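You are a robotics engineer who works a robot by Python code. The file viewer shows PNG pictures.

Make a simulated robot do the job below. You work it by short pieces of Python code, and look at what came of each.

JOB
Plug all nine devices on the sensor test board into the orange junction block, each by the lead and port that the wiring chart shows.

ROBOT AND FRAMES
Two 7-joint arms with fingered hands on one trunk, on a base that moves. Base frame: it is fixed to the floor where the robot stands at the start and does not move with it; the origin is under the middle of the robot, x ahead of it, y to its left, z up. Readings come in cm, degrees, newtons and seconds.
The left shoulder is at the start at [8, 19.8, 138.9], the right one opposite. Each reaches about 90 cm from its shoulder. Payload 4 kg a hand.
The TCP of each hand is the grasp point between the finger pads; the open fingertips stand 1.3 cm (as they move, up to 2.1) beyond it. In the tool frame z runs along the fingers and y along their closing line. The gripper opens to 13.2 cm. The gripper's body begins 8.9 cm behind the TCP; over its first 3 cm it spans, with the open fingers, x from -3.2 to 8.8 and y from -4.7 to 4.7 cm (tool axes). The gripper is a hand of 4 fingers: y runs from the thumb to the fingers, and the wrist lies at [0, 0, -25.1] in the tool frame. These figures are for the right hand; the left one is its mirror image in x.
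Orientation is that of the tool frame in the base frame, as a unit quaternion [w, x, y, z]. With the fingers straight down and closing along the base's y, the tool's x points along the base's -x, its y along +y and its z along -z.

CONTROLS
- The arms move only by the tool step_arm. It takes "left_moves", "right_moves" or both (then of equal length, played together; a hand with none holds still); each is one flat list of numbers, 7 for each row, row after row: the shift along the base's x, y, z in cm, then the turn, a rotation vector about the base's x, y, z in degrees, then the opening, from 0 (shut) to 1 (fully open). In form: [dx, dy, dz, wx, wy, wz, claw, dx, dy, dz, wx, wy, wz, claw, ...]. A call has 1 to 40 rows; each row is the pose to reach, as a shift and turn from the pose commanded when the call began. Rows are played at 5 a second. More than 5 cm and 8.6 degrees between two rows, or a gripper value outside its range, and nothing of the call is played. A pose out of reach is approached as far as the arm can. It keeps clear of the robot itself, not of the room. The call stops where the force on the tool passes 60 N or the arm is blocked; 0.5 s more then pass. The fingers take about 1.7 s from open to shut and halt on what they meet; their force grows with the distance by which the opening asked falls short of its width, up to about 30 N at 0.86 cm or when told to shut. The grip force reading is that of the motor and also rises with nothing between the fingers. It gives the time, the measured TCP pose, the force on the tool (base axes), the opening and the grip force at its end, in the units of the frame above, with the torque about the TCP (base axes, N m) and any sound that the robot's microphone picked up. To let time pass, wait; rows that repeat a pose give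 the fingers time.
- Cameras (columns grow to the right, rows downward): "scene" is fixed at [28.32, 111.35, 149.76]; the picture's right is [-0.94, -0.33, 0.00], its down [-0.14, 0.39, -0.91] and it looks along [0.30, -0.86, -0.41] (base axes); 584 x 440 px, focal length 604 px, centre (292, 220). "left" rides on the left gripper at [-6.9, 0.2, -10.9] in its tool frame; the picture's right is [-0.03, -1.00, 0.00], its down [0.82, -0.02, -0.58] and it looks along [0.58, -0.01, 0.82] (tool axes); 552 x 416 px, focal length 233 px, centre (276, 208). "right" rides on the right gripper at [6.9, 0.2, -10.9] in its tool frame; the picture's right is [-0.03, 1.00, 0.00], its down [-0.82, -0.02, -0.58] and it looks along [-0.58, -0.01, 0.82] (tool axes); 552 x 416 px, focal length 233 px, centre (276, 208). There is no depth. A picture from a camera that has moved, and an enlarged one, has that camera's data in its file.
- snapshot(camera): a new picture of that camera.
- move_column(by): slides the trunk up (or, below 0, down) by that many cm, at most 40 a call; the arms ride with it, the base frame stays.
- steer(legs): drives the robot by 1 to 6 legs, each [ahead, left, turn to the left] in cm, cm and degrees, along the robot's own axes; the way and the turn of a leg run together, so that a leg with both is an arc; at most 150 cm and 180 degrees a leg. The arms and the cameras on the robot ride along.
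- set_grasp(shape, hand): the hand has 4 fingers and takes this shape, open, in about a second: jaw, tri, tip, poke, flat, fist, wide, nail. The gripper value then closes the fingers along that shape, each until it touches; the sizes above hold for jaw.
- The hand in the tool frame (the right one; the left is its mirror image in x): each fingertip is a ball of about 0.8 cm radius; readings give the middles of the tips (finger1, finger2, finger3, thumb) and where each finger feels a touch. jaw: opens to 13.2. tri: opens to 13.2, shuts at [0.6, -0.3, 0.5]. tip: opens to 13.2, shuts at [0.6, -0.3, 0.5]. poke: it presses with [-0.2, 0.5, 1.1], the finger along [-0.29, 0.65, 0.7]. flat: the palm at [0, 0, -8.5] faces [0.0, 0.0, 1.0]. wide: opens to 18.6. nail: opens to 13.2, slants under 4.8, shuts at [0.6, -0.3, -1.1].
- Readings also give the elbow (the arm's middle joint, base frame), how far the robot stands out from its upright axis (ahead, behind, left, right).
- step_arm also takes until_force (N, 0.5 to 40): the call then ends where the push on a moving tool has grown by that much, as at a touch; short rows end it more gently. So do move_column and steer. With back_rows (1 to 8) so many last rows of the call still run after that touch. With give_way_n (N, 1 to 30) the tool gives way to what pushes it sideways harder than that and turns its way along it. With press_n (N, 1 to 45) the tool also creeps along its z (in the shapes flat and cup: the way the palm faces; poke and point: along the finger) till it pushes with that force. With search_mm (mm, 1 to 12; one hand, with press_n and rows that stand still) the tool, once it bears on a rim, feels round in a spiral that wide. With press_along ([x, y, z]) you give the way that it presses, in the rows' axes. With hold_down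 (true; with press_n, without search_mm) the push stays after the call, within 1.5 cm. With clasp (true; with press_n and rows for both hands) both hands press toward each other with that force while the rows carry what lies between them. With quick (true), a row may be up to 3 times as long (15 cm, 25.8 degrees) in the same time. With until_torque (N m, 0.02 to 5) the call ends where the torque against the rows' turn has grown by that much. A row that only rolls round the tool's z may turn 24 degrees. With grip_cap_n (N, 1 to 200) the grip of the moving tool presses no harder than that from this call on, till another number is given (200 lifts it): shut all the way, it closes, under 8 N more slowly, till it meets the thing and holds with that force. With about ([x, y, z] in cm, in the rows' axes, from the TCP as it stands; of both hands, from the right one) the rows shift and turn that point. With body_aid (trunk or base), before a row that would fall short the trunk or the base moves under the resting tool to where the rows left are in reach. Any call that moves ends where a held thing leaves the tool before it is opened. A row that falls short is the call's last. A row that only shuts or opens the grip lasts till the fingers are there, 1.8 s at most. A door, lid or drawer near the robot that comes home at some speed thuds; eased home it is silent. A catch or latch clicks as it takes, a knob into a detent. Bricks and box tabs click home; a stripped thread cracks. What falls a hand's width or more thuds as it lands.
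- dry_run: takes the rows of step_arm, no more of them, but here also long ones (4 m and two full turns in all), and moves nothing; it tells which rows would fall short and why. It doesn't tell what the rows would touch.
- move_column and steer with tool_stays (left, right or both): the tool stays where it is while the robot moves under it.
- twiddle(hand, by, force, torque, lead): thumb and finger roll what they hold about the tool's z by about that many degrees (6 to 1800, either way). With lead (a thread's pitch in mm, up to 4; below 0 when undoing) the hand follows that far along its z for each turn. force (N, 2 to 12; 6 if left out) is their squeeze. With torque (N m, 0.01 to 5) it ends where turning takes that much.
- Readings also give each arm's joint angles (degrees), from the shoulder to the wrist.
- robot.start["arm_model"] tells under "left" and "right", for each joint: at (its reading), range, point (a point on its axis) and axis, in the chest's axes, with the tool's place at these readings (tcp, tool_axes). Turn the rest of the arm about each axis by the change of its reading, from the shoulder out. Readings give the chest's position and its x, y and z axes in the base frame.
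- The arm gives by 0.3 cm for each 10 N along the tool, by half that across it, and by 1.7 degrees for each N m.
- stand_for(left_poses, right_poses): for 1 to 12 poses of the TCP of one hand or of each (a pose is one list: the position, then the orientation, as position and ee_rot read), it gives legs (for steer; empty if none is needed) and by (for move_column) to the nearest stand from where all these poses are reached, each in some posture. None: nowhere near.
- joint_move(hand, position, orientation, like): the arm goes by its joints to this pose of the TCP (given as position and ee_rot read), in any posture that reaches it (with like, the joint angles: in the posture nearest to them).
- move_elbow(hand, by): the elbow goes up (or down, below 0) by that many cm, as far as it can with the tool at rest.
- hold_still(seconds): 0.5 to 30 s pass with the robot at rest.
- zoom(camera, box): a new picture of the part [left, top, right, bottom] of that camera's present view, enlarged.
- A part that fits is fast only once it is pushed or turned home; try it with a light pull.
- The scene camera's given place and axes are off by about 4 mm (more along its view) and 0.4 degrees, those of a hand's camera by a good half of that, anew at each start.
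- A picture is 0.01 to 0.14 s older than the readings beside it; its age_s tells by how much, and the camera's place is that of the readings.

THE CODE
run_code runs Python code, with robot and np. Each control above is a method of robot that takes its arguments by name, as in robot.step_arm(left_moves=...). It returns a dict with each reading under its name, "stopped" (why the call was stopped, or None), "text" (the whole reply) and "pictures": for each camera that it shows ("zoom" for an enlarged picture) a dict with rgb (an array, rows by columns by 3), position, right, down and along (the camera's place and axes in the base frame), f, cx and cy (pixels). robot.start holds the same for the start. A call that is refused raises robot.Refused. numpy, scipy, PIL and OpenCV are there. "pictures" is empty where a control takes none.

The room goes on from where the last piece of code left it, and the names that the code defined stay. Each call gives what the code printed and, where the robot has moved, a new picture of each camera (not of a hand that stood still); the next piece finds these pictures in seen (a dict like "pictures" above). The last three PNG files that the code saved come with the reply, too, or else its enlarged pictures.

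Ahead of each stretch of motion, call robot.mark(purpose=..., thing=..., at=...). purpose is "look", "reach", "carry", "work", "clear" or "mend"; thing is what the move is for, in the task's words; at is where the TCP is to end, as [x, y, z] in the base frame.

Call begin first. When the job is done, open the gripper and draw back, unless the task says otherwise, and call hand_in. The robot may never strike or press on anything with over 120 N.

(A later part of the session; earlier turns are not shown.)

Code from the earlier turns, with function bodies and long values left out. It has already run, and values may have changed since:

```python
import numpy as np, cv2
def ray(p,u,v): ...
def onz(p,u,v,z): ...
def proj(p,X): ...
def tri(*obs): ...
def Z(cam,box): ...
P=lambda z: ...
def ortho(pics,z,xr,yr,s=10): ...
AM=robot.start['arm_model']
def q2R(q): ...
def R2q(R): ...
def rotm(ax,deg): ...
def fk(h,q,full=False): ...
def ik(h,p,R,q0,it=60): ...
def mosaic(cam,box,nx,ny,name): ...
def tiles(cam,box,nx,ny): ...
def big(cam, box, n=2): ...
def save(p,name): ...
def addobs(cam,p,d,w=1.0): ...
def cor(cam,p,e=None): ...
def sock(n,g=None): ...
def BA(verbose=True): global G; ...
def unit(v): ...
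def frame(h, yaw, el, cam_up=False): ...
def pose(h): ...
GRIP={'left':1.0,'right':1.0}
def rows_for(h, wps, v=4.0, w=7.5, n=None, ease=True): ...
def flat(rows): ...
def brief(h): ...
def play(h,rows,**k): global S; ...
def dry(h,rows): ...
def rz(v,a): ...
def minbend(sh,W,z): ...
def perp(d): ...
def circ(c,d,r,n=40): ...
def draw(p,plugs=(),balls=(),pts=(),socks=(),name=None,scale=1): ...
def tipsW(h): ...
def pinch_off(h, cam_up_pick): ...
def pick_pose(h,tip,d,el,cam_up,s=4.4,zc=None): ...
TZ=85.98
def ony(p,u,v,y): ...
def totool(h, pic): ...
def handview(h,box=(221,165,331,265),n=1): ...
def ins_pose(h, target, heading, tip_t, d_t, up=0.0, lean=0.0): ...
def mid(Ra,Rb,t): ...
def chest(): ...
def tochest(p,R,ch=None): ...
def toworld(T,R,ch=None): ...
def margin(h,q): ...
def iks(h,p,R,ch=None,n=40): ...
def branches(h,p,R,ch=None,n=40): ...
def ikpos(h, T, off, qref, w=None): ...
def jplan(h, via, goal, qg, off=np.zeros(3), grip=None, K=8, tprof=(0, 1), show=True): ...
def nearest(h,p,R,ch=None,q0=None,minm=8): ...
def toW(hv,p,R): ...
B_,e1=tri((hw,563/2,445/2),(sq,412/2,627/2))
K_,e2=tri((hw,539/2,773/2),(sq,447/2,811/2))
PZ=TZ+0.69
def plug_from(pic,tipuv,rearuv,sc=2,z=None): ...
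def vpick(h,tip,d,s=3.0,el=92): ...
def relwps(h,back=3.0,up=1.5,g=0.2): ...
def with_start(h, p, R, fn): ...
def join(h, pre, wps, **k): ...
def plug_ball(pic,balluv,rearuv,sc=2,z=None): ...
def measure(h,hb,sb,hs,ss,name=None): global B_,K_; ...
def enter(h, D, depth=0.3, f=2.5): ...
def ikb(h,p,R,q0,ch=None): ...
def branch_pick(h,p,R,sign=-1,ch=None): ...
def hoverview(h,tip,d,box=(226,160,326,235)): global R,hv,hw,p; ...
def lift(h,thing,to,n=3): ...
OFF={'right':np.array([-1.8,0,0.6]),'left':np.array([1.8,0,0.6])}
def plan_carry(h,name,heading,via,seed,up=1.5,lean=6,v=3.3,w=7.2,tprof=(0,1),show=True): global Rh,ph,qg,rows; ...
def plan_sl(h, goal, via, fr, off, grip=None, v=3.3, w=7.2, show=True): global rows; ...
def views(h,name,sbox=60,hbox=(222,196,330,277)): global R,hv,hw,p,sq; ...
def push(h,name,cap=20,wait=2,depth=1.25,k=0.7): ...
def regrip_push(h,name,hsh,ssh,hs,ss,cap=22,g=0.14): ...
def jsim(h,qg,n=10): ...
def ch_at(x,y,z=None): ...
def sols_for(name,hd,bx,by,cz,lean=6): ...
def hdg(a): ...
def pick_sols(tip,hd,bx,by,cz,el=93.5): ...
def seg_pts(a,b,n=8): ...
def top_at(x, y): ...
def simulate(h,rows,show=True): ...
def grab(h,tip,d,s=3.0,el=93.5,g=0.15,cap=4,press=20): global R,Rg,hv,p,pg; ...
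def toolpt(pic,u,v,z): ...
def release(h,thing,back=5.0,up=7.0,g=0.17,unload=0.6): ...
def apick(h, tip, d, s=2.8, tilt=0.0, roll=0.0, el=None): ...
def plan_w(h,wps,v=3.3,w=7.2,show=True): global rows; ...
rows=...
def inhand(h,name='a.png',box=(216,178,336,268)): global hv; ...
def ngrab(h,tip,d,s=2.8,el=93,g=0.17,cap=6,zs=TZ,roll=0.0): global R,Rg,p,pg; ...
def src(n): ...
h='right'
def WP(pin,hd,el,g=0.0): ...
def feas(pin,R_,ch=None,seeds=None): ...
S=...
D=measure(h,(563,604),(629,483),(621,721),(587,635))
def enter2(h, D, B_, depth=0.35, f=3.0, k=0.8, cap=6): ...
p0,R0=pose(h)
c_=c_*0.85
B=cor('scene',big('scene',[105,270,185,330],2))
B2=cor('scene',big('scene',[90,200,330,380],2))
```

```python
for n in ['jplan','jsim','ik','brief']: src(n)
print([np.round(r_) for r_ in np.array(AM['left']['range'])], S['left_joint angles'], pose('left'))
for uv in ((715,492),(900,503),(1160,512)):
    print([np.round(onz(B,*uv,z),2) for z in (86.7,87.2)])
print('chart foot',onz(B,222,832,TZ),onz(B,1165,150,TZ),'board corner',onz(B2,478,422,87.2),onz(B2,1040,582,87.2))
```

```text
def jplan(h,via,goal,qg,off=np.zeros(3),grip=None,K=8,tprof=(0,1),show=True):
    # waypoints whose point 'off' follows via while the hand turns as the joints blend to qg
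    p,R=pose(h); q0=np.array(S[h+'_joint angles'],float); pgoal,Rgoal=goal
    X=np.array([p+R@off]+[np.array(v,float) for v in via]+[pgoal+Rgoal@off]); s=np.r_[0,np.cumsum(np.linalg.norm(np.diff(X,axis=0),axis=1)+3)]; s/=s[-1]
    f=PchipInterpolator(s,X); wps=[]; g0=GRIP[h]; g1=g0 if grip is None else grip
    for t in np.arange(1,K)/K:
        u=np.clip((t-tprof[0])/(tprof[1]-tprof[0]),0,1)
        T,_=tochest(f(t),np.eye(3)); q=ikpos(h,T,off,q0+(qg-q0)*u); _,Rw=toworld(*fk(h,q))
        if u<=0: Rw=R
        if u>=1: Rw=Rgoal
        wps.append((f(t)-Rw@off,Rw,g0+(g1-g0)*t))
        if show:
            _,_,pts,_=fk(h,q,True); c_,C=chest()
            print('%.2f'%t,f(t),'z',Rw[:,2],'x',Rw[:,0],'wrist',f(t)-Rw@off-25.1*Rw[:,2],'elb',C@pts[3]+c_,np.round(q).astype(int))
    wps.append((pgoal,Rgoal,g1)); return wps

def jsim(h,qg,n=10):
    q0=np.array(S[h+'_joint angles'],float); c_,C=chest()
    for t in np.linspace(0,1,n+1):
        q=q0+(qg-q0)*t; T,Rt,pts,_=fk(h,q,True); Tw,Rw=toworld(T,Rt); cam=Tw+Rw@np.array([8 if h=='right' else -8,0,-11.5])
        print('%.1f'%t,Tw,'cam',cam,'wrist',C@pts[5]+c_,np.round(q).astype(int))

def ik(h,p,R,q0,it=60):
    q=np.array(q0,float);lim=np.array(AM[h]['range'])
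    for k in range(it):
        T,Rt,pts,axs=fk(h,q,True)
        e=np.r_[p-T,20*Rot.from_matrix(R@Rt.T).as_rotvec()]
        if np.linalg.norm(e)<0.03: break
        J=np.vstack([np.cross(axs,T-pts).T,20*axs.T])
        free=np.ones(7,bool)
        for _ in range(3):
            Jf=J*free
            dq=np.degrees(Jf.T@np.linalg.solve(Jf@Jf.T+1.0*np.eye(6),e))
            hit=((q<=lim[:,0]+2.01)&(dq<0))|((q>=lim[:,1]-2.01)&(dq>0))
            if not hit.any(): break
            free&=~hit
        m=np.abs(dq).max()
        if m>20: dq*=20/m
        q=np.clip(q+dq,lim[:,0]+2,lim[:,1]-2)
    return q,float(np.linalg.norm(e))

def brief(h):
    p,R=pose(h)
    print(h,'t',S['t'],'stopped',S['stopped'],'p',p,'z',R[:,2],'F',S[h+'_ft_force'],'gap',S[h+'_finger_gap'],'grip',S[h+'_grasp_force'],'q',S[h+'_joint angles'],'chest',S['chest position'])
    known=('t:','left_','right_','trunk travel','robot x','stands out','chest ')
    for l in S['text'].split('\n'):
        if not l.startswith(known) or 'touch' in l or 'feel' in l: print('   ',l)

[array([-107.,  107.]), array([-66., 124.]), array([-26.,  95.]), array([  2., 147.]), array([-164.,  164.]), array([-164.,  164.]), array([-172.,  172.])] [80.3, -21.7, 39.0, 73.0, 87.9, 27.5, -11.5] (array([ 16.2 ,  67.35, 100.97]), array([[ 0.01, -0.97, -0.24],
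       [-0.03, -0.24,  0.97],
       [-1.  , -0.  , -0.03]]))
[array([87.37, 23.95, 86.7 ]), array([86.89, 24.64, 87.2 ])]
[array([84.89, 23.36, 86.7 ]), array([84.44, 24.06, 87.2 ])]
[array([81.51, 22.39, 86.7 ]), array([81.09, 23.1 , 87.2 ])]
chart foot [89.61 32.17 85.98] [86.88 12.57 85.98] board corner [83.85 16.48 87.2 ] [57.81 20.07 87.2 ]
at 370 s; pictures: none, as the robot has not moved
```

```python
Sc=cor('scene',robot.start['pictures']['scene'])
o,dv=ray(Sc,38.5,179.5); n_=hdg(82.1); f0=np.array([89.61,32.17,TZ]); t_=((f0-o)@n_)/(dv@n_); top=o+t_*dv
print('chart top-left',top,'lean',np.degrees(np.arctan2((top-f0)@hdg(-7.9),top[2]-TZ)))
OFF['left']=np.array([1.8,0,-1.1])
def sols(h,P_,R_,ch=None,minm=4):
    T,Rc=tochest(P_,R_,ch); sh=np.array(AM[h]['point'][1]); W=T-25.1*Rc[:,2]-sh; a=np.degrees(np.arctan2(W[1],W[0]))*(1 if h=='left' else -1); out=[]
    for sd in ((20,30,35,40,-110,0),(20,30,35,40,-110,-100),(20,30,35,40,-110,110),(-10,40,55,105,-55,5),(-15,33,100,-15,-45,130)):
        q,e=ik(h,T,Rc,[a,*sd])
        if e<0.1 and q[5]<-15 and margin(h,q).min()>minm and not any(np.abs(q-o_).max()<25 for o_ in out): out.append(q)
    return out
L='left'
for bx,by in ((16,-7),(18,-7),(19,-5)):
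    ch=ch_at(bx,by); print(bx,by)
    Rc_=frame(L,15,90,False); print('  cord',[np.round(q).astype(int).tolist() for q in sols(L,np.array([84,23.3,86.8])-Rc_@OFF[L],Rc_,ch)])
    P_,R_=apick(L,np.array([71,50,PZ]),hdg(95),2.8,el=93); print('  pick',[np.round(q).astype(int).tolist() for q in sols(L,P_,R_,ch)])
    for hd_ in (-40,-55):
        P_,R_=ins_pose(L,sock('HEAD'),hd_,np.array([4.6,0,-1.3]),unit([1,0,-0.06]),up=0,lean=7); print('  HEAD',hd_,[np.round(q).astype(int).tolist() for q in sols(L,P_,R_,ch)])
```

```text
chart top-left [104.56  30.1  112.43] lean 29.715398172433865
16 -7
  cord [[10, 57, 0, 21, 28, -94, -57]]
  pick [[35, 47, 12, 21, 33, -99, 0]]
  HEAD -40 [[36, -32, 56, 51, 117, -90, 12], [36, -38, 86, 14, 120, -91, -1], [36, -21, 29, 74, 115, -90, 19], [36, -8, 1, 92, 114, -90, 23]]
  HEAD -55 [[37, -19, 58, 33, 122, -111, 18], [37, -11, 32, 59, 122, -112, 27], [37, 2, 3, 80, 123, -112, 31]]
18 -7
  cord [[10, 43, 13, 30, 32, -103, -53]]
  pick [[37, 38, 21, 26, 35, -105, 1]]
  HEAD -40 [[38, -37, 59, 52, 117, -93, 12], [38, -43, 91, 12, 121, -93, -2], [38, -25, 31, 76, 116, -93, 20], [38, -10, 1, 95, 115, -93, 24]]
  HEAD -55 [[39, -24, 62, 34, 123, -113, 19], [39, -15, 34, 61, 124, -114, 28], [39, -1, 3, 83, 124, -115, 33]]
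19 -5
  cord [[8, 36, 18, 34, 34, -107, -49]]
  pick [[36, 29, 28, 31, 38, -110, 5]]
  HEAD -40 [[36, -41, 59, 56, 117, -90, 11], [36, -28, 30, 79, 115, -91, 19], [36, -14, 1, 98, 114, -91, 23]]
  HEAD -55 [[38, -29, 63, 38, 122, -111, 18], [38, -31, 82, 11, 121, -110, 8], [38, -19, 35, 65, 123, -112, 27], [38, -4, 3, 87, 123, -113, 32]]
at 370 s; pictures: none, as the robot has not moved
```

```python
robot.mark(purpose='reach',thing='cord of the yellow lead from port 4, to draw its plug away from the chart',at=[82.3,22.8,85.9])
S=robot.steer(legs=[[9,2,0]])
S=robot.set_grasp(shape='nail',hand='left'); GRIP[L]=1.0; brief(L)
Rc_=frame(L,15,90,False); cp=np.array([84,23.3,86.8]); goal=(cp+[0,0,3.5]-Rc_@OFF[L],Rc_)
qg=sols(L,*goal)[0]; print(qg)
wps=jplan(L,[[42,62,103],[66,42,103],[81,26,97]],goal,qg,off=OFF[L],grip=0.16,K=10,tprof=(0,0.92))
print(plan_w(L,wps,v=4.0,w=7.6))
```

```text
left t 372.9 stopped None p [ 24.84  69.38 101.  ] z [-0.24  0.97 -0.03] F [-0.2, 0.4, -0.4] gap 12.44 grip 0.1 q [80.4, -21.7, 39.0, 73.0, 88.0, 27.5, -11.4] chest [17.46, -7.11, 135.84]
    stops so far: 3
[  10.08   41.37   17.74   31.3    35.49 -110.11  -49.45]
0.10 [ 32.59  66.1  101.46] z [0.04 1.   0.04] x [-0.28  0.05 -0.96] wrist [ 32.11  42.05 102.26] elb [ 25.12  12.22 105.16] [ 77 -27  39  79  82  13 -16]
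0.20 [ 39.77  63.1  102.89] z [0.31 0.95 0.05] x [-0.52  0.21 -0.83] wrist [ 33.19  39.95 103.27] elb [ 24.58  10.46 105.22] [ 74 -30  39  85  77  -2 -20]
0.30 [ 46.64  59.21 103.  ] z [ 0.55  0.83 -0.02] x [-0.66  0.43 -0.62] wrist [ 34.55  38.45 104.48] elb [ 24.08   9.52 105.34] [ 70 -32  39  89  71 -17 -24]
0.40 [ 53.32  53.98 103.  ] z [ 0.74  0.66 -0.12] x [-0.65  0.67 -0.35] wrist [ 36.65  36.98 106.53] elb [ 23.56   9.15 105.58] [ 65 -34  40  92  65 -32 -28]
0.50 [ 59.73  48.06 103.  ] z [ 0.86  0.45 -0.26] x [-0.47  0.88 -0.06] wrist [ 40.02  35.77 109.31] elb [ 23.52  10.04 105.87] [ 57 -34  43  94  60 -48 -32]
0.60 [ 65.8   42.19 103.  ] z [ 0.87  0.24 -0.42] x [-0.16  0.96  0.22] wrist [ 45.09  34.66 112.68] elb [ 24.88  12.33 106.4 ] [ 48 -31  48  92  54 -63 -36]
0.70 [ 71.83  35.96 102.07] z [ 0.79  0.07 -0.61] x [0.24 0.88 0.41] wrist [ 52.46  32.6  115.95] elb [ 28.5   15.11 107.82] [ 36 -26  55  83  48 -78 -40]
0.80 [77.49 29.69 99.63] z [ 0.56 -0.03 -0.83] x [0.65 0.64 0.41] wrist [ 63.    29.13 118.84] elb [ 35.49  17.19 112.11] [ 24 -15  67  57  43 -94 -44]
0.90 [81.56 25.48 96.33] z [ 0.02 -0.02 -1.  ] x [0.95 0.32 0.02] wrist [ 79.32  25.31 120.29] elb [ 49.54  18.4  123.25] [  13   28   57    6   37 -110  -49]
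3 [ 30.8  67.9 102.7] wrist [ 32.  43. 102.] elb [ 25.  13. 105.] [ 78 -25  39  78  83  17 -13] 
6 [ 38.7  64.9 104.3] wrist [ 33.  41. 103.] elb [ 25.  11. 105.] [ 75 -29  38  83  76   2 -16] 
9 [ 46.1  61.  104.2] wrist [ 34.  39. 104.] elb [ 24.  10. 105.] [ 71 -30  35  89  72 -13 -21] 
12 [ 52.8  55.8 103.7] wrist [ 36.  38. 106.] elb [ 24.   9. 105.] [ 67 -32  37  93  68 -27 -26] 
15 [ 58.7  50.  103.1] wrist [ 38.  36. 108.] elb [ 23.   9. 105.] [ 61 -33  40  95  63 -40 -31] 
18 [ 63.9  44.4 102.6] wrist [ 42.  35. 111.] elb [ 24.  11. 106.] [ 54 -32  43  95  57 -54 -34] 
21 [ 68.5  39.  101.8] wrist [ 47.  34. 114.] elb [ 26.  13. 106.] [ 45 -28  46  93  53 -68 -36] 
24 [ 72.8  33.8 100.4] wrist [ 53.  32. 116.] elb [ 29.  16. 107.] [ 35 -21  49  86  48 -83 -39] 
27 [76.5 29.  98.3] wrist [ 62.  30. 119.] elb [ 35.  17. 109.] [ 25 -10  51  74  46 -99 -40] 
30 [78.4 26.7 96.9] wrist [ 71.  28. 121.] elb [ 43.  18. 113.] [  18    7   50   54   47 -117  -38] 
33 [80.4 24.4 94.1] wrist [ 80.  25. 119.] elb [ 50.  18. 118.] [  12   31   35   33   43 -122  -42] 
35 [82.3 22.8 89.2] wrist [ 82.  23. 114.] elb [ 52.  18. 118.] [  10   41   20   29   35 -109  -50] 
35 rows left hand would fall short: row 25 (row 25: joint 3, 5 at its end (1 is at the shoulder); short by 0.2 cm and 6.0 degrees; another posture of the arm reaches the last pose; with body_aid the robot looks for a place from which the rows are in reach)
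False
at 373 s; pictures: scene, right, left
```

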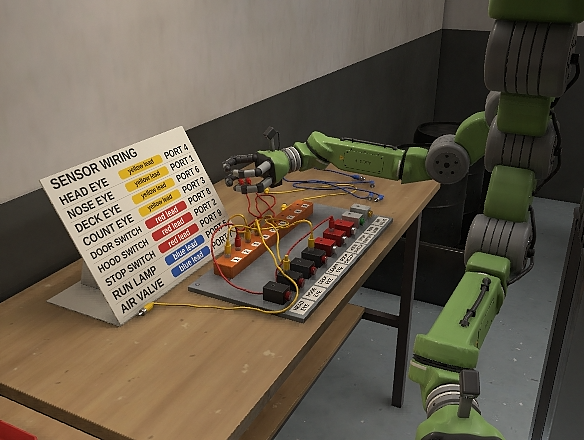

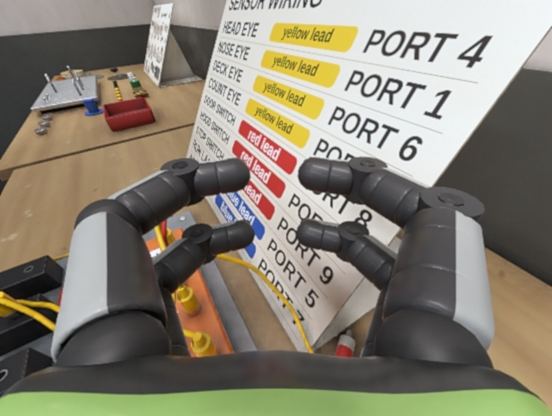

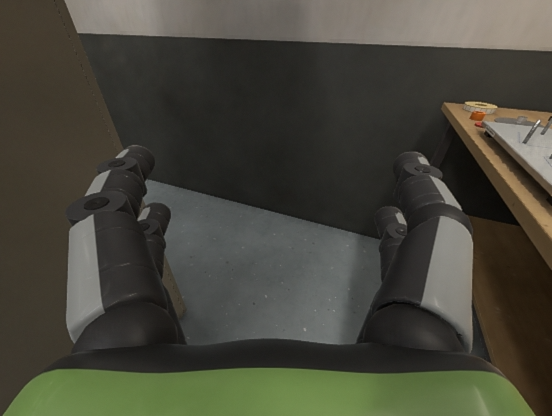

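```python
Rq=frame(L,15,84,False); Pq=np.array([78,24.5,97.0]); qq=sols(L,Pq,Rq); print(qq)
jsim(L,qq[0])
```

```text
[array([  12.48,   17.36,   44.29,   48.24,   47.18, -130.85,  -39.97])]
0.0 [ 24.63  69.39 100.96] cam [ 27.32  58.47 109.33] wrist [ 30.73  45.01 101.78] [ 80 -22  39  73  88  28 -11]
0.1 [ 37.93  71.31 104.31] cam [ 38.54  59.32 111.52] wrist [ 35.16  46.35 103.13] [ 74 -18  40  71  84  12 -14]
0.2 [ 51.25  69.41 106.16] cam [ 49.41  57.01 112.42] wrist [ 39.95  47.   104.65] [ 67 -14  40  68  80  -4 -17]
0.3 [ 63.16  64.26 106.44] cam [ 58.74  52.2  112.04] wrist [ 44.98  46.89 106.33] [ 60 -10  41  66  76 -20 -20]
0.4 [ 72.59  56.89 105.31] cam [ 65.74  45.88 110.62] wrist [ 50.12  45.98 108.17] [ 53  -6  41  63  72 -36 -23]
0.5 [ 78.99  48.55 103.14] cam [ 70.13  39.16 108.57] wrist [ 55.23  44.22 110.15] [ 46  -2  42  61  68 -52 -26]
0.6 [ 82.33  40.48 100.46] cam [ 72.09  33.03 106.45] wrist [ 60.17  41.64 112.27] [ 40   2  42  58  64 -68 -29]
0.7 [83.08 33.67 97.9 ] cam [ 72.2   28.21 104.82] wrist [ 64.8   38.24 114.53] [ 33   6  43  56  59 -83 -31]
0.8 [82.02 28.73 96.1 ] cam [ 71.25  24.94 104.22] wrist [ 68.96  34.09 116.91] [ 26  10  43  53  55 -99 -34]
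0.9 [80.04 25.78 95.66] cam [ 70.02  23.09 105.07] wrist [ 72.55  29.25 119.41] [  19   13   44   51   51 -115  -37]
1.0 [77.99 24.5  97.01] cam [ 69.15  22.13 107.61] wrist [ 75.44  23.82 122.01] [  12   17   44   48   47 -131  -40]
at 373 s; pictures: none, as the robot has not moved
```

```python
S=robot.joint_move(hand='left',position=list(map(float,Pq)),orientation=list(map(float,R2q(Rq))),like=list(map(float,qq[0]))); brief(L)
if not S['stopped']:
    wps=[(np.array([81.3,23.3,93.5]),frame(L,15,89,False),0.4),(goal[0],goal[1],0.16)]
    if plan_w(L,wps,v=3.0,w=7): play(L,rows)
p,R=pose(L); hv=totool(L,big(L,[176,125,376,276],1)); hw=toW(hv,p,R); draw(hw,name='a.png',scale=2,pts=[np.array([87.37,23.95,86.7]),np.array([84.89,23.36,86.7]),np.array([81.51,22.39,86.7])])
sq=cor('scene',big('scene',[115,265,215,340],1)); draw(sq,name='b.png',scale=2)
```

```text
left t 376.7 stopped None p [77.99 24.56 97.01] z [ 0.1   0.03 -0.99] F [-0.2, -0.4, -0.4] gap 13.15 grip 0.0 q [12.6, 16.0, 46.1, 48.0, 47.4, -131.0, -40.0] chest [17.7, -7.09, 135.73]
    stops so far: 3
3 [79.7 23.9 96. ] wrist [ 78.  24. 121.] elb [ 48.  17. 116.] [  12   24   40   42   46 -128  -41] 
6 [81.7 23.1 92.4] wrist [ 81.  23. 117.] elb [ 51.  18. 117.] [  10   35   28   35   40 -119  -45] 
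8 [82.3 22.8 89.2] wrist [ 82.  23. 114.] elb [ 52.  18. 117.] [  10   40   19   31   36 -111  -49] 
8 rows every row is in reach
left t 378.8 stopped None p [82.22 22.75 89.18] z [-0. -0. -1.] F [-0.9, 0.0, 0.2] gap 4.09 grip 0.0 q [10.1, 39.5, 20.4, 30.9, 35.9, -110.9, -49.1] chest [17.72, -7.01, 135.7]
    left joints allow a turn about the tool's z of: [120.0, -220.0]
    stops so far: 3
at 379 s; pictures: scene, left, a.png, b.png
```

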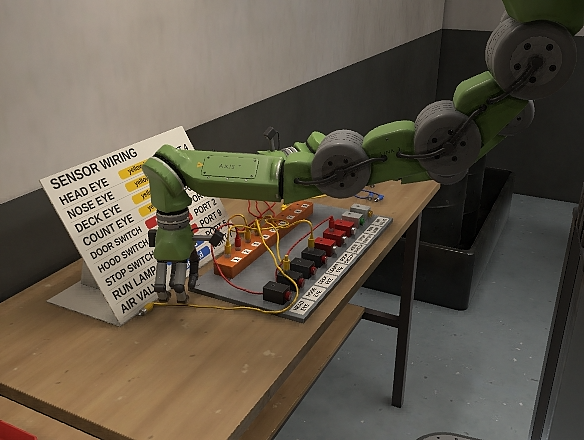

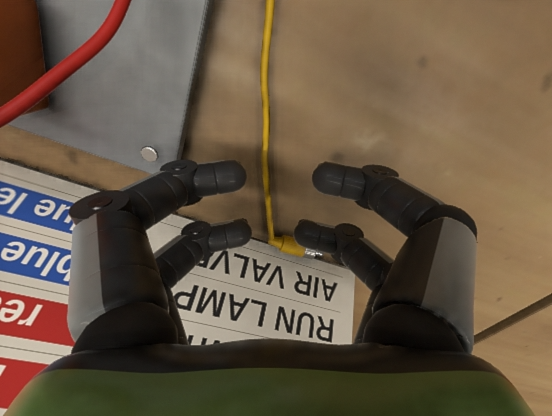

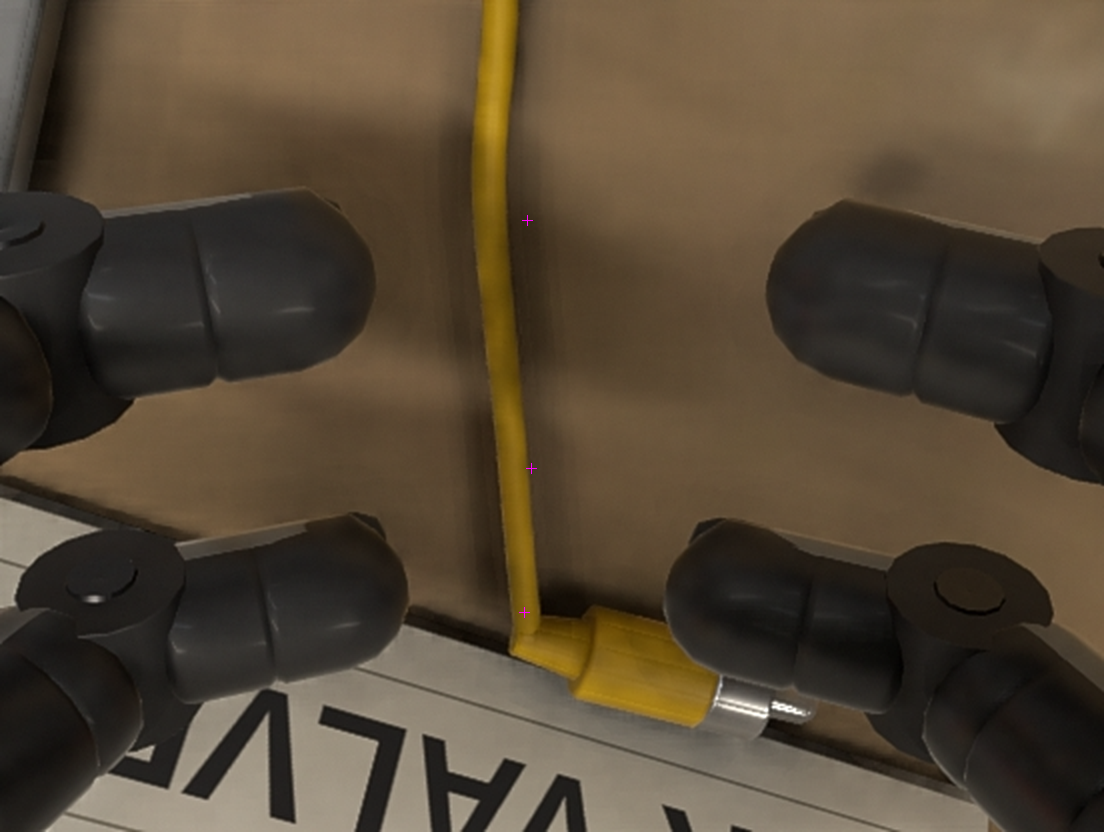

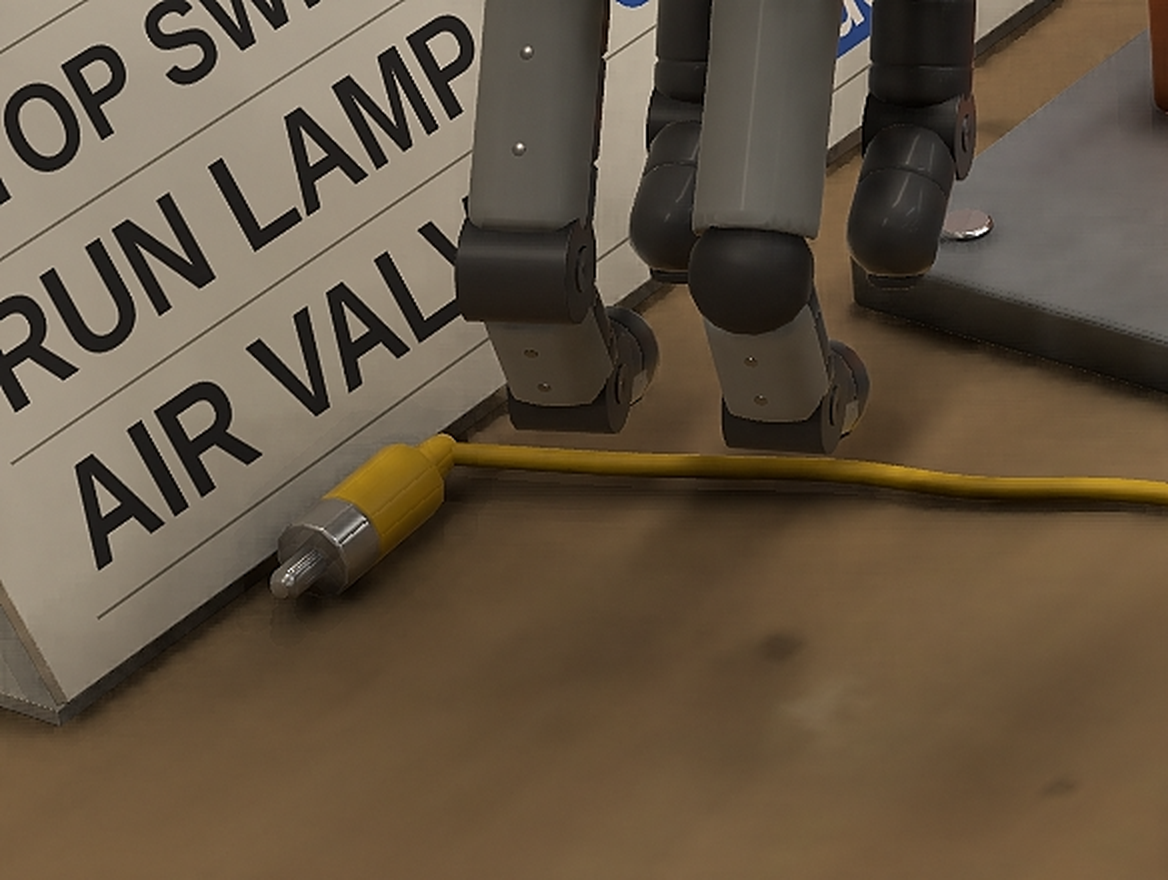

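```python
c1=onz(hw,510/2,430/2,86.5); c2=onz(hw,490/2,150/2,86.45); dC=unit([*(c1-c2)[:2],0]); print(c1,c2,np.degrees(np.arctan2(dC[1],dC[0])))
Rg=frame(L,np.degrees(np.arctan2(dC[1],dC[0])),90.5,False); pg=np.array([c1[0],c1[1],TZ+0.72])-Rg@OFF[L]
play(L,rows_for(L,[(pg+[0,0,1.7],Rg,0.13),(pg+[0,0,0.35],Rg,0.13)],v=1.3,ease=False))
if abs(S['left_ft_force'][2])<4 and not S['stopped']:
    play(L,[[0,0,0,0,0,0,0.13]]*3+[[0,0,0,0,0,0,0.0]]*6,press_n=3,grip_cap_n=8); print(pose(L)[0]-pg,S['left_fingertips'])
    robot.mark(purpose='carry',thing='draw the yellow plug by its cord onto free table',at=[72.0,38.0,87.0])
    play(L,[[-0.2*i,0,0.9*i,0,0,0,0.0] for i in range(1,4)])
hv=totool(L,big(L,[196,145,356,266],1)); draw(hv,name='a.png',scale=2)
sq=cor('scene',big('scene',[115,265,215,340],1)); draw(sq,name='b.png',scale=2)
```

```text
[84.52 22.97 86.5 ] [80.9  21.77 86.45] 18.30949183154875
left t 380.0 stopped None p [82.89 22.64 86.02] z [-0.01  0.   -1.  ] F [-1.1, 0.4, -0.2] gap 1.56 grip 0.0 q [9.9, 47.0, 10.7, 25.7, 31.2, -101.0, -50.2] chest [17.72, -7.0, 135.7]
    left joints allow a turn about the tool's z of: [120.0, -220.0]
    stops so far: 3
left t 382.4 stopped None p [82.87 22.59 85.81] z [-0.01  0.   -1.  ] F [1.0, -0.1, 2.1] gap 0.0 grip 8.0 q [9.8, 47.5, 10.0, 25.4, 30.8, -100.1, -50.5] chest [17.68, -7.03, 135.7]
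    left_touch: [[-1.81, 0.76, -0.12], [1.77, 0.72, -0.16], [1.85, -0.73, -0.19], [-2.15, -0.38, -0.15]]
    left joints allow a turn about the tool's z of: [120.0, -220.0]
    stops so far: 3
[0.07 0.19 0.19] [[-1.8, 0.7, -0.94], [1.82, 0.76, -0.92], [1.77, -0.71, -1.01], [-1.86, -0.68, -0.95]]
left t 383.4 stopped None p [82.3  22.51 88.29] z [-0.01  0.   -1.  ] F [0.6, -0.3, 0.0] gap 0.0 grip 7.9 q [10.0, 40.2, 19.7, 29.5, 35.0, -109.0, -46.5] chest [17.7, -7.01, 135.7]
    left joints allow a turn about the tool's z of: [120.0, -220.0]
    stops so far: 3
at 383 s; pictures: scene, left, a.png, b.png
```

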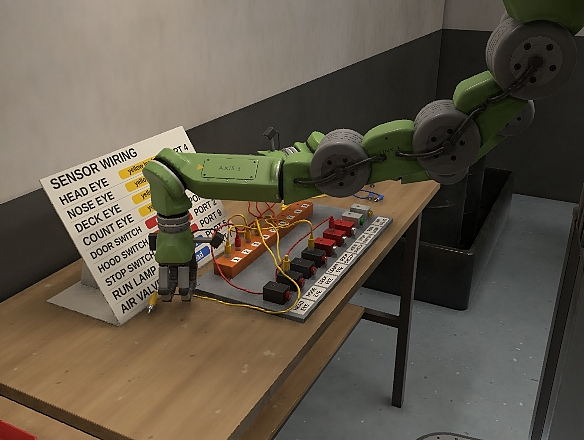

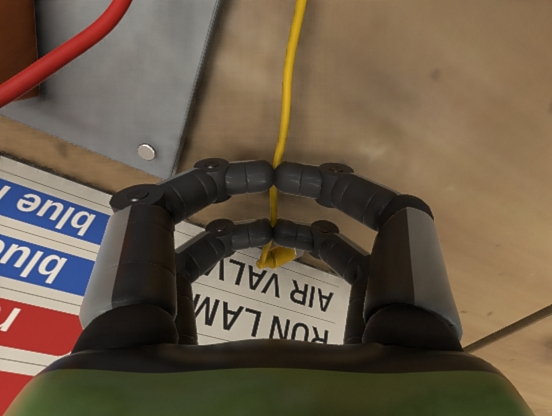

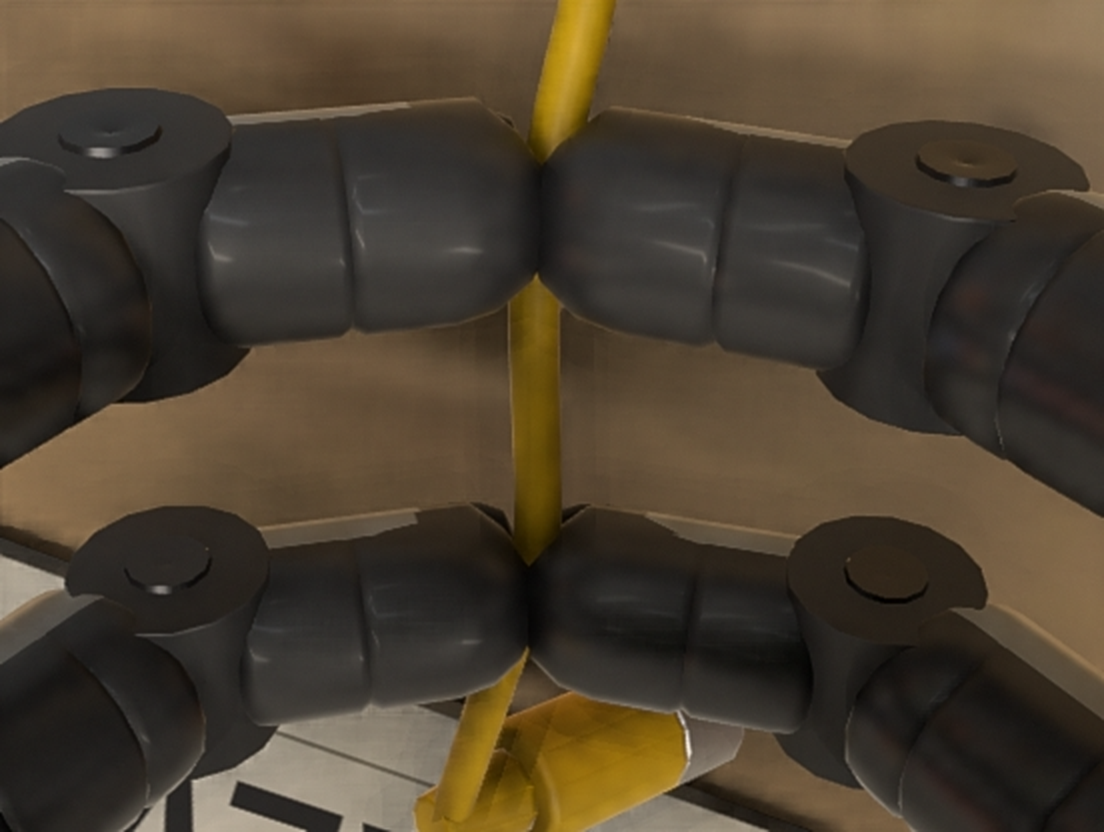

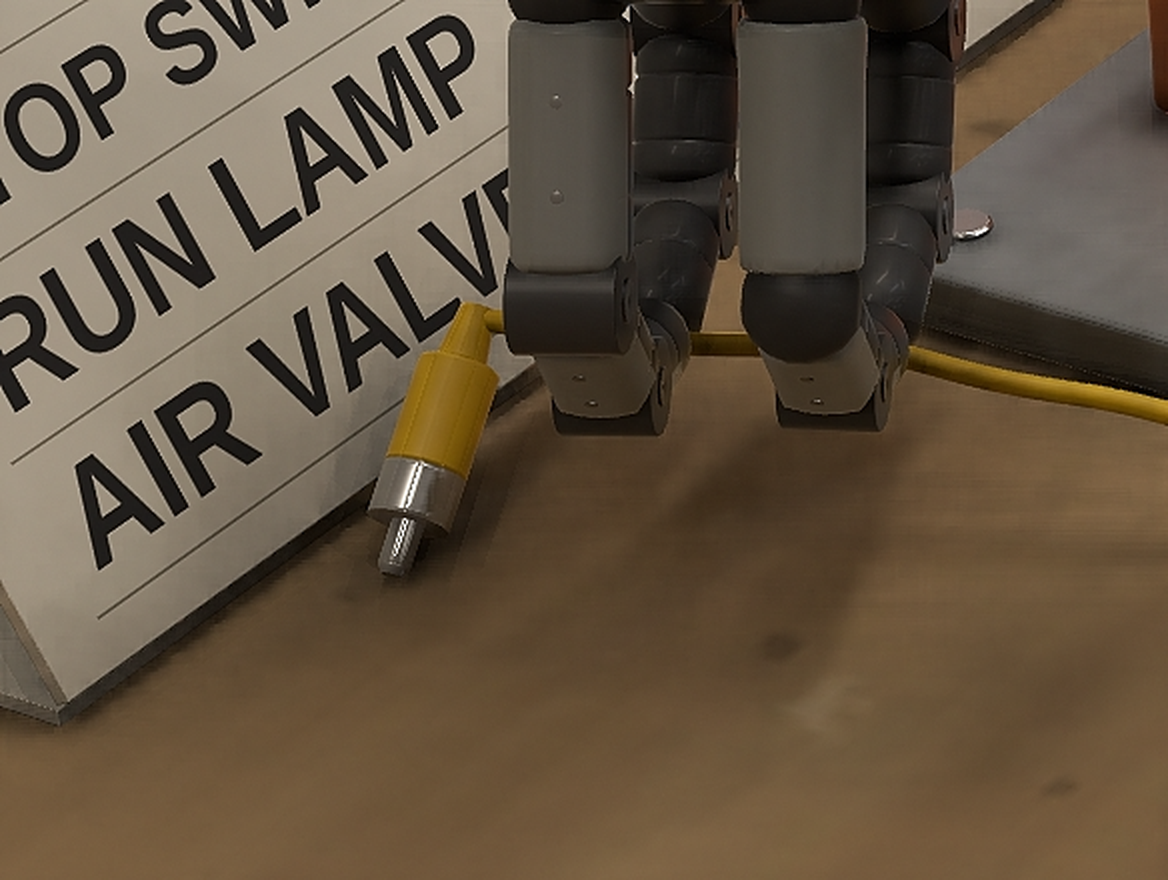

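```python
wps=[(np.array([78.5,26,95.0]),frame(L,38,90,False),0),(np.array([73.5,36,96.0]),frame(L,80,90,False),0),(np.array([72,41,91.0]),frame(L,96,90,False),0),(np.array([72.3,38.2,86.3]),frame(L,96,90,False),0)]
if plan_w(L,wps,v=2.8,w=6.5): play(L,rows,until_force=8)
hv=totool(L,big(L,[196,145,356,266],1)); draw(hv,name='a.png',scale=2)
save(cor('scene',big('scene',[110,210,340,383],2)),'b.png')
```

```text
3 [79.5 24.9 94. ] wrist [ 80.  25. 119.] elb [ 50.  18. 117.] [  13   28   38   34   44 -125  -27] 
6 [76.7 28.8 95.5] wrist [ 77.  29. 121.] elb [ 47.  20. 117.] [  17   21   47   35   47 -130   -9] 
9 [74.5 33.4 95.9] wrist [ 74.  33. 121.] elb [ 46.  22. 118.] [  23   20   51   33   47 -130    4] 
12 [72.5 39.4 93.9] wrist [ 72.  39. 119.] elb [ 46.  24. 117.] [  29   22   47   31   43 -124   13] 
15 [72.2 39.2 87.3] wrist [ 72.  39. 112.] elb [ 45.  24. 115.] [  29   23   38   31   36 -112   13] 
16 [72.3 38.2 86.3] wrist [ 72.  38. 111.] elb [ 45.  24. 115.] [  28   22   37   31   36 -110   13] 
16 rows every row is in reach
left t 396.9 stopped None p [72.28 38.35 86.42] z [-0. -0. -1.] F [1.0, -0.4, -0.1] gap 0.0 grip 8.0 q [28.9, 21.7, 39.9, 29.0, 35.9, -110.4, 13.1] chest [17.64, -7.06, 135.41]
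    left joints allow a turn about the tool's z of: [190.0, -160.0]
    stops so far: 3
at 397 s; pictures: scene, left, a.png, b.png
```

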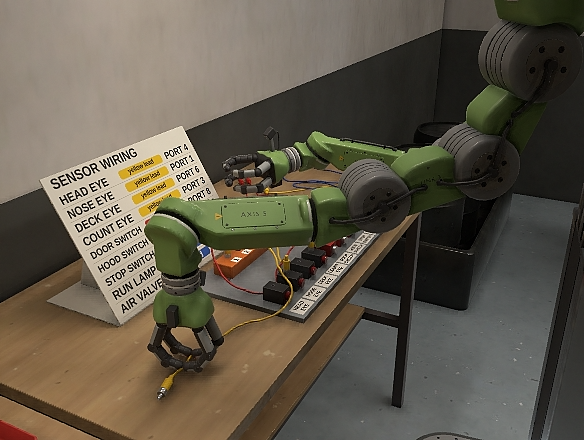

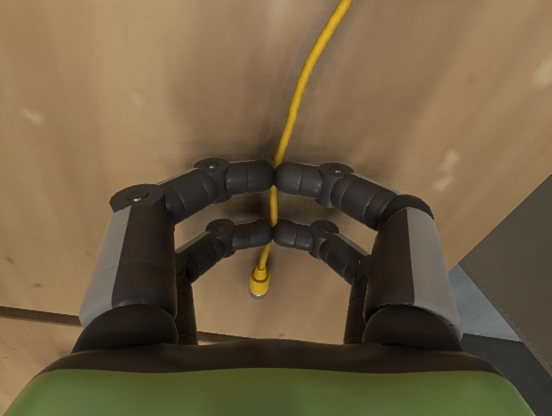

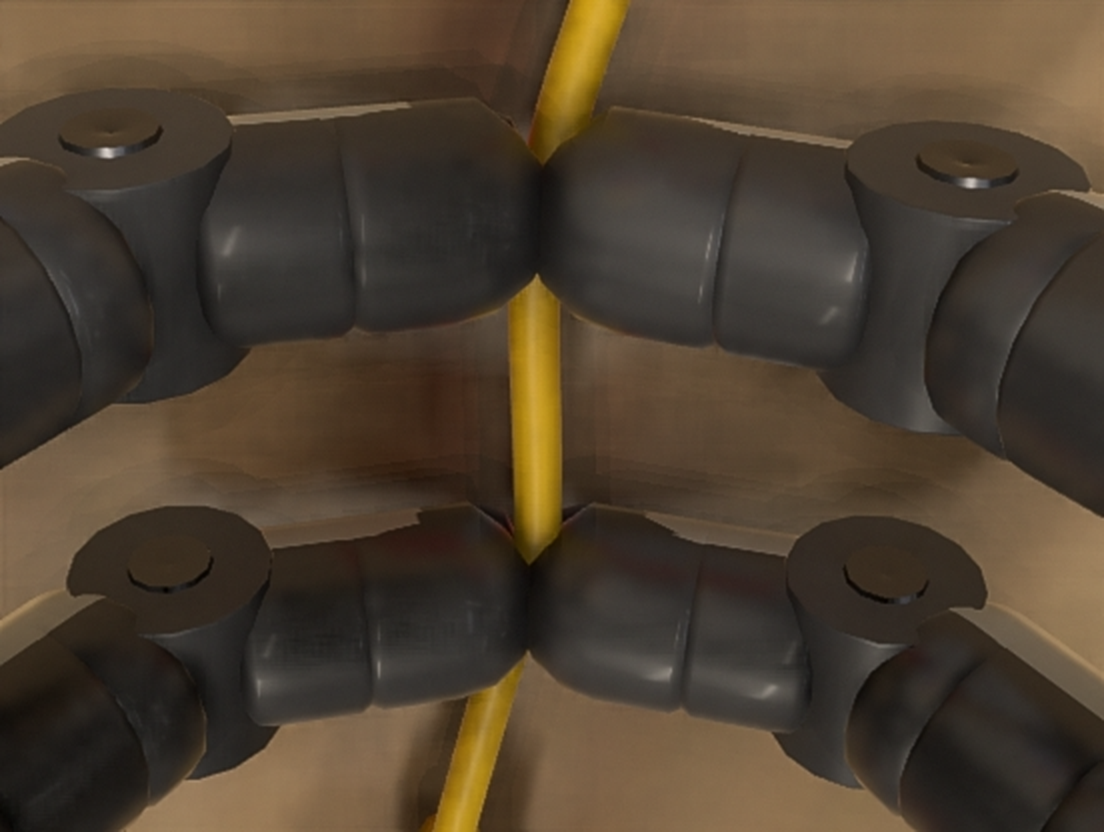

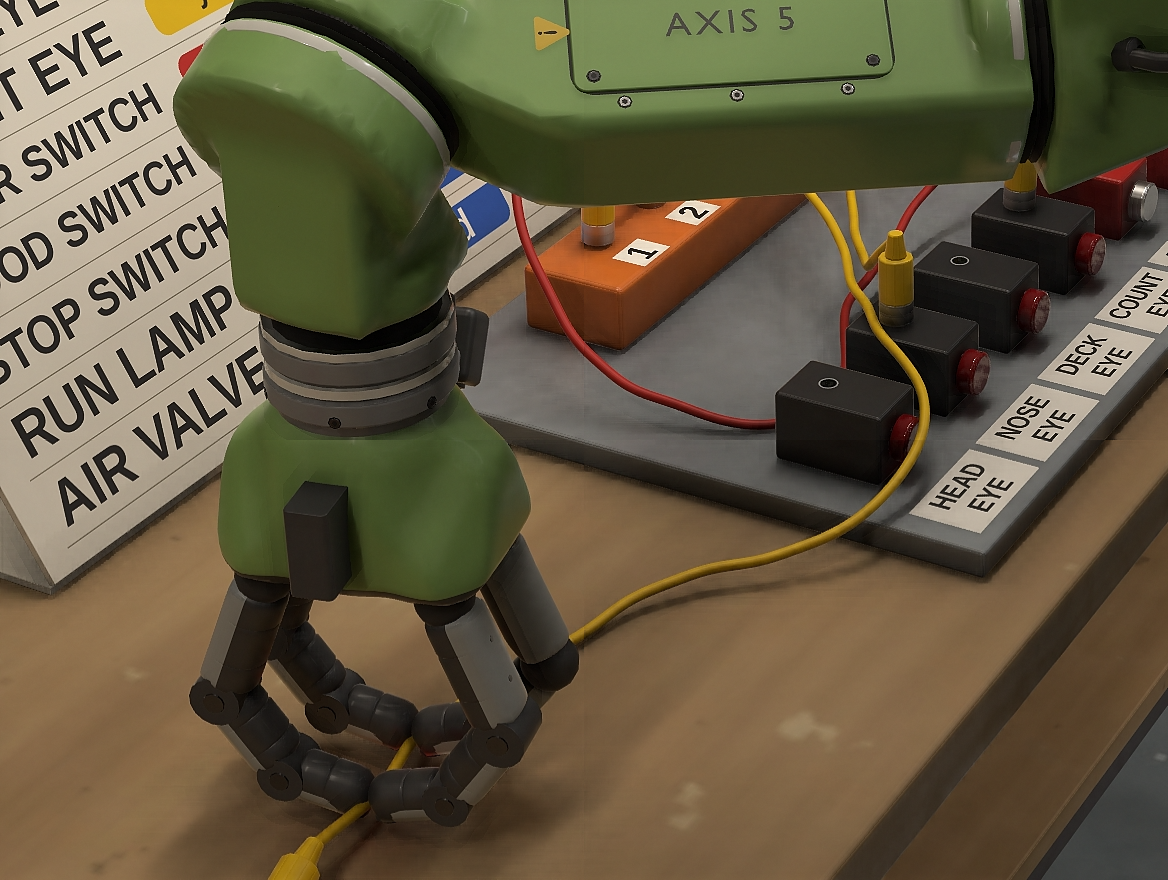

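```python
p,R=pose(L); hw=toW(totool(L,Z(L,[226,245,306,305])),p,R); draw(hw,name='c.png',scale=2)
sq=cor('scene',Z('scene',[140,360,200,405]))
tp=onz(Sc,158,397,PZ); rr_=onz(Sc,172.5,376,PZ); print(tp,rr_)
dL=unit(tp-rr_); pg,Rg=apick(L,rr_+dL*4.78,dL,2.85,el=93); print(pg)
robot.mark(purpose='reach',thing='yellow lead plug (port 4) for HEAD EYE',at=list(map(float,pg)))
rows=np.vstack([[[0,0,0,0,0,0,0.17]]*2,rows_for(L,[(p+[0,0.5,2.0],R,0.17),(pg+[0,0,2.6],Rg,0.17)],v=1.8,ease=False)]); rows[:,6]=0.17
play(L,rows)
hoverview(L,rr_+dL*4.78,dL,box=(216,165,336,255))
save(cor('scene',big('scene',[110,290,310,440],1)),'b.png')
```

```text
[72.36 47.48 86.67] [72.81 42.25 86.67]
[72.81 42.33 85.67]
left t 399.4 stopped None p [72.63 42.14 88.25] z [ 0.   -0.05 -1.  ] F [0.7, 0.3, -0.2] gap 2.33 grip 0.0 q [33.3, 32.1, 33.7, 23.4, 38.3, -110.2, 7.1] chest [17.63, -7.04, 135.41]
    left joints allow a turn about the tool's z of: [180.0, -170.0]
    stops so far: 3
at 400 s; pictures: scene, left, c.png, a.png, b.png
```

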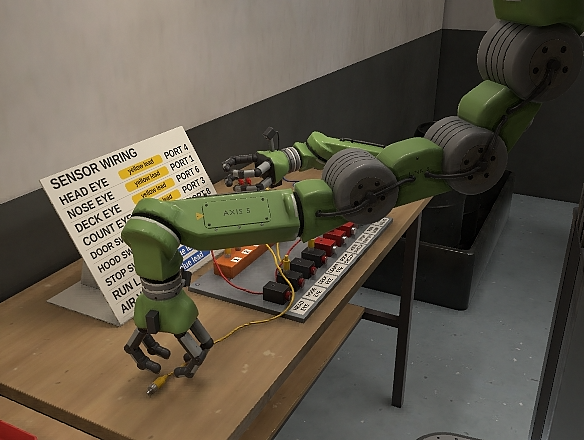

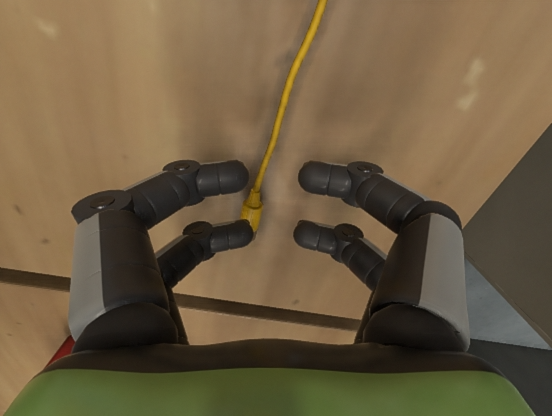

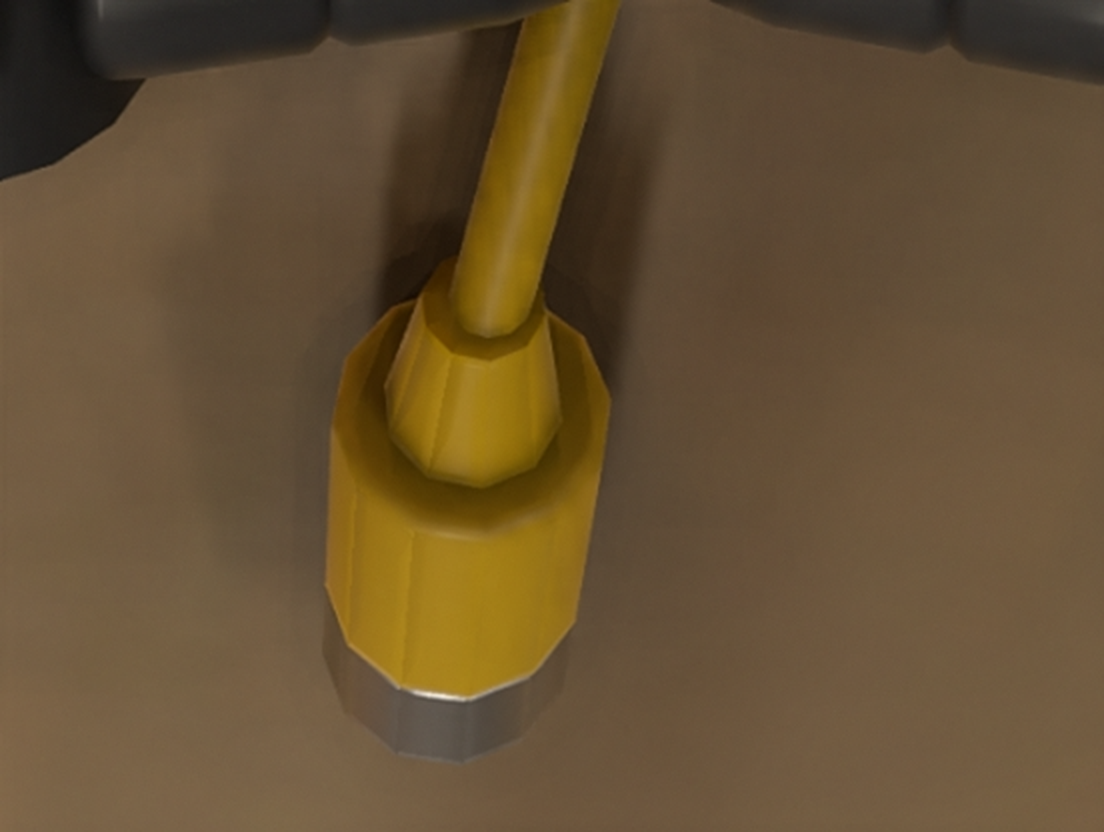

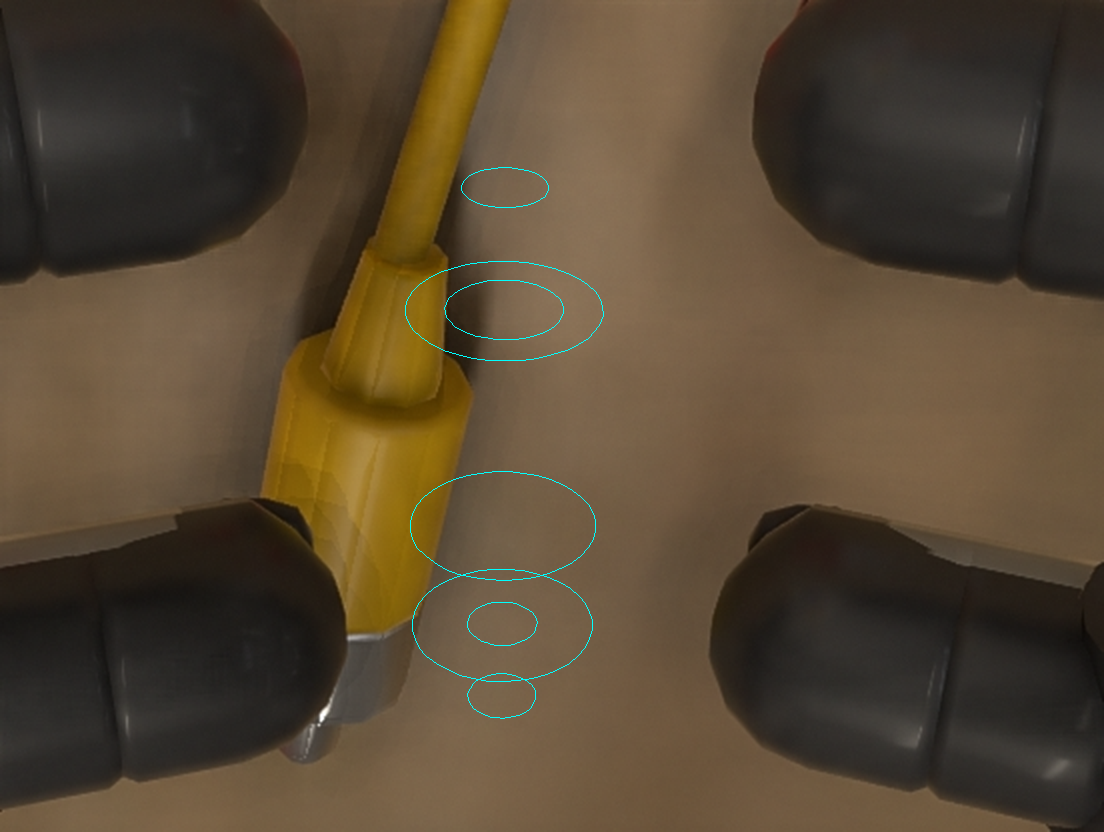

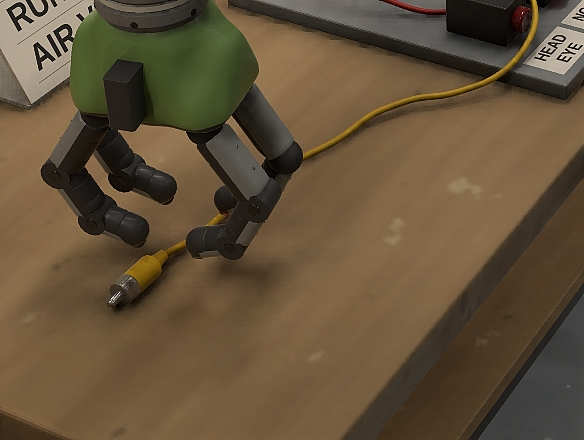

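```python
tL,dL=plug_ball(hw,(308,738),(407,249))
ok=ngrab(L,tL,dL,s=2.85,el=93,g=0.17); print(ok)
if ok: lift(L,'yellow lead plug (port 4) to HEAD EYE','HEAD')
save(cor('scene',big('scene',[115,330,215,405],1)),'b.png')
```

```text
len 4.84 tip [73.97 47.58 86.67] heading 83.8
left t 402.6 stopped None p [73.65 42.92 86.17] z [-0.   -0.05 -1.  ] F [0.2, 0.2, 0.3] gap 2.33 grip 0.0 q [33.2, 39.8, 22.7, 22.0, 34.6, -103.8, -6.9] chest [17.65, -7.02, 135.41]
    left joints allow a turn about the tool's z of: [160.0, -180.0]
    stops so far: 3
left t 406.0 stopped None p [73.6  43.03 85.64] z [-0.   -0.04 -1.  ] F [0.1, 0.0, 2.0] gap 0.2 grip 6.0 q [33.2, 40.6, 21.4, 21.7, 34.1, -102.6, -7.4] chest [17.61, -7.05, 135.41]
    left_touch: [-, [1.84, 0.8, -1.02], [1.82, -0.77, -1.05], [-1.44, -0.32, -0.19]]
    left joints allow a turn about the tool's z of: [160.0, -180.0]
    stops so far: 3
at [ 0.14  0.13 -0.06] [[-1.79, 0.46, -1.0], [1.81, 1.28, -1.09], [1.83, -1.34, -1.14], [-1.89, -0.82, -0.94]]
True
left t 407.1 stopped None p [73.53 43.09 88.39] z [-0.   -0.05 -1.  ] F [0.1, -0.6, -0.3] gap 0.2 grip 6.0 q [33.2, 37.6, 28.0, 22.2, 36.8, -108.3, -4.6] chest [17.64, -7.02, 135.41]
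    left_touch: [-, [1.94, 0.72, -1.09], [1.8, -0.67, -1.08], -]
    left joints allow a turn about the tool's z of: [170.0, -180.0]
    stops so far: 3
at 407 s; pictures: scene, left, a.png, b.png
```

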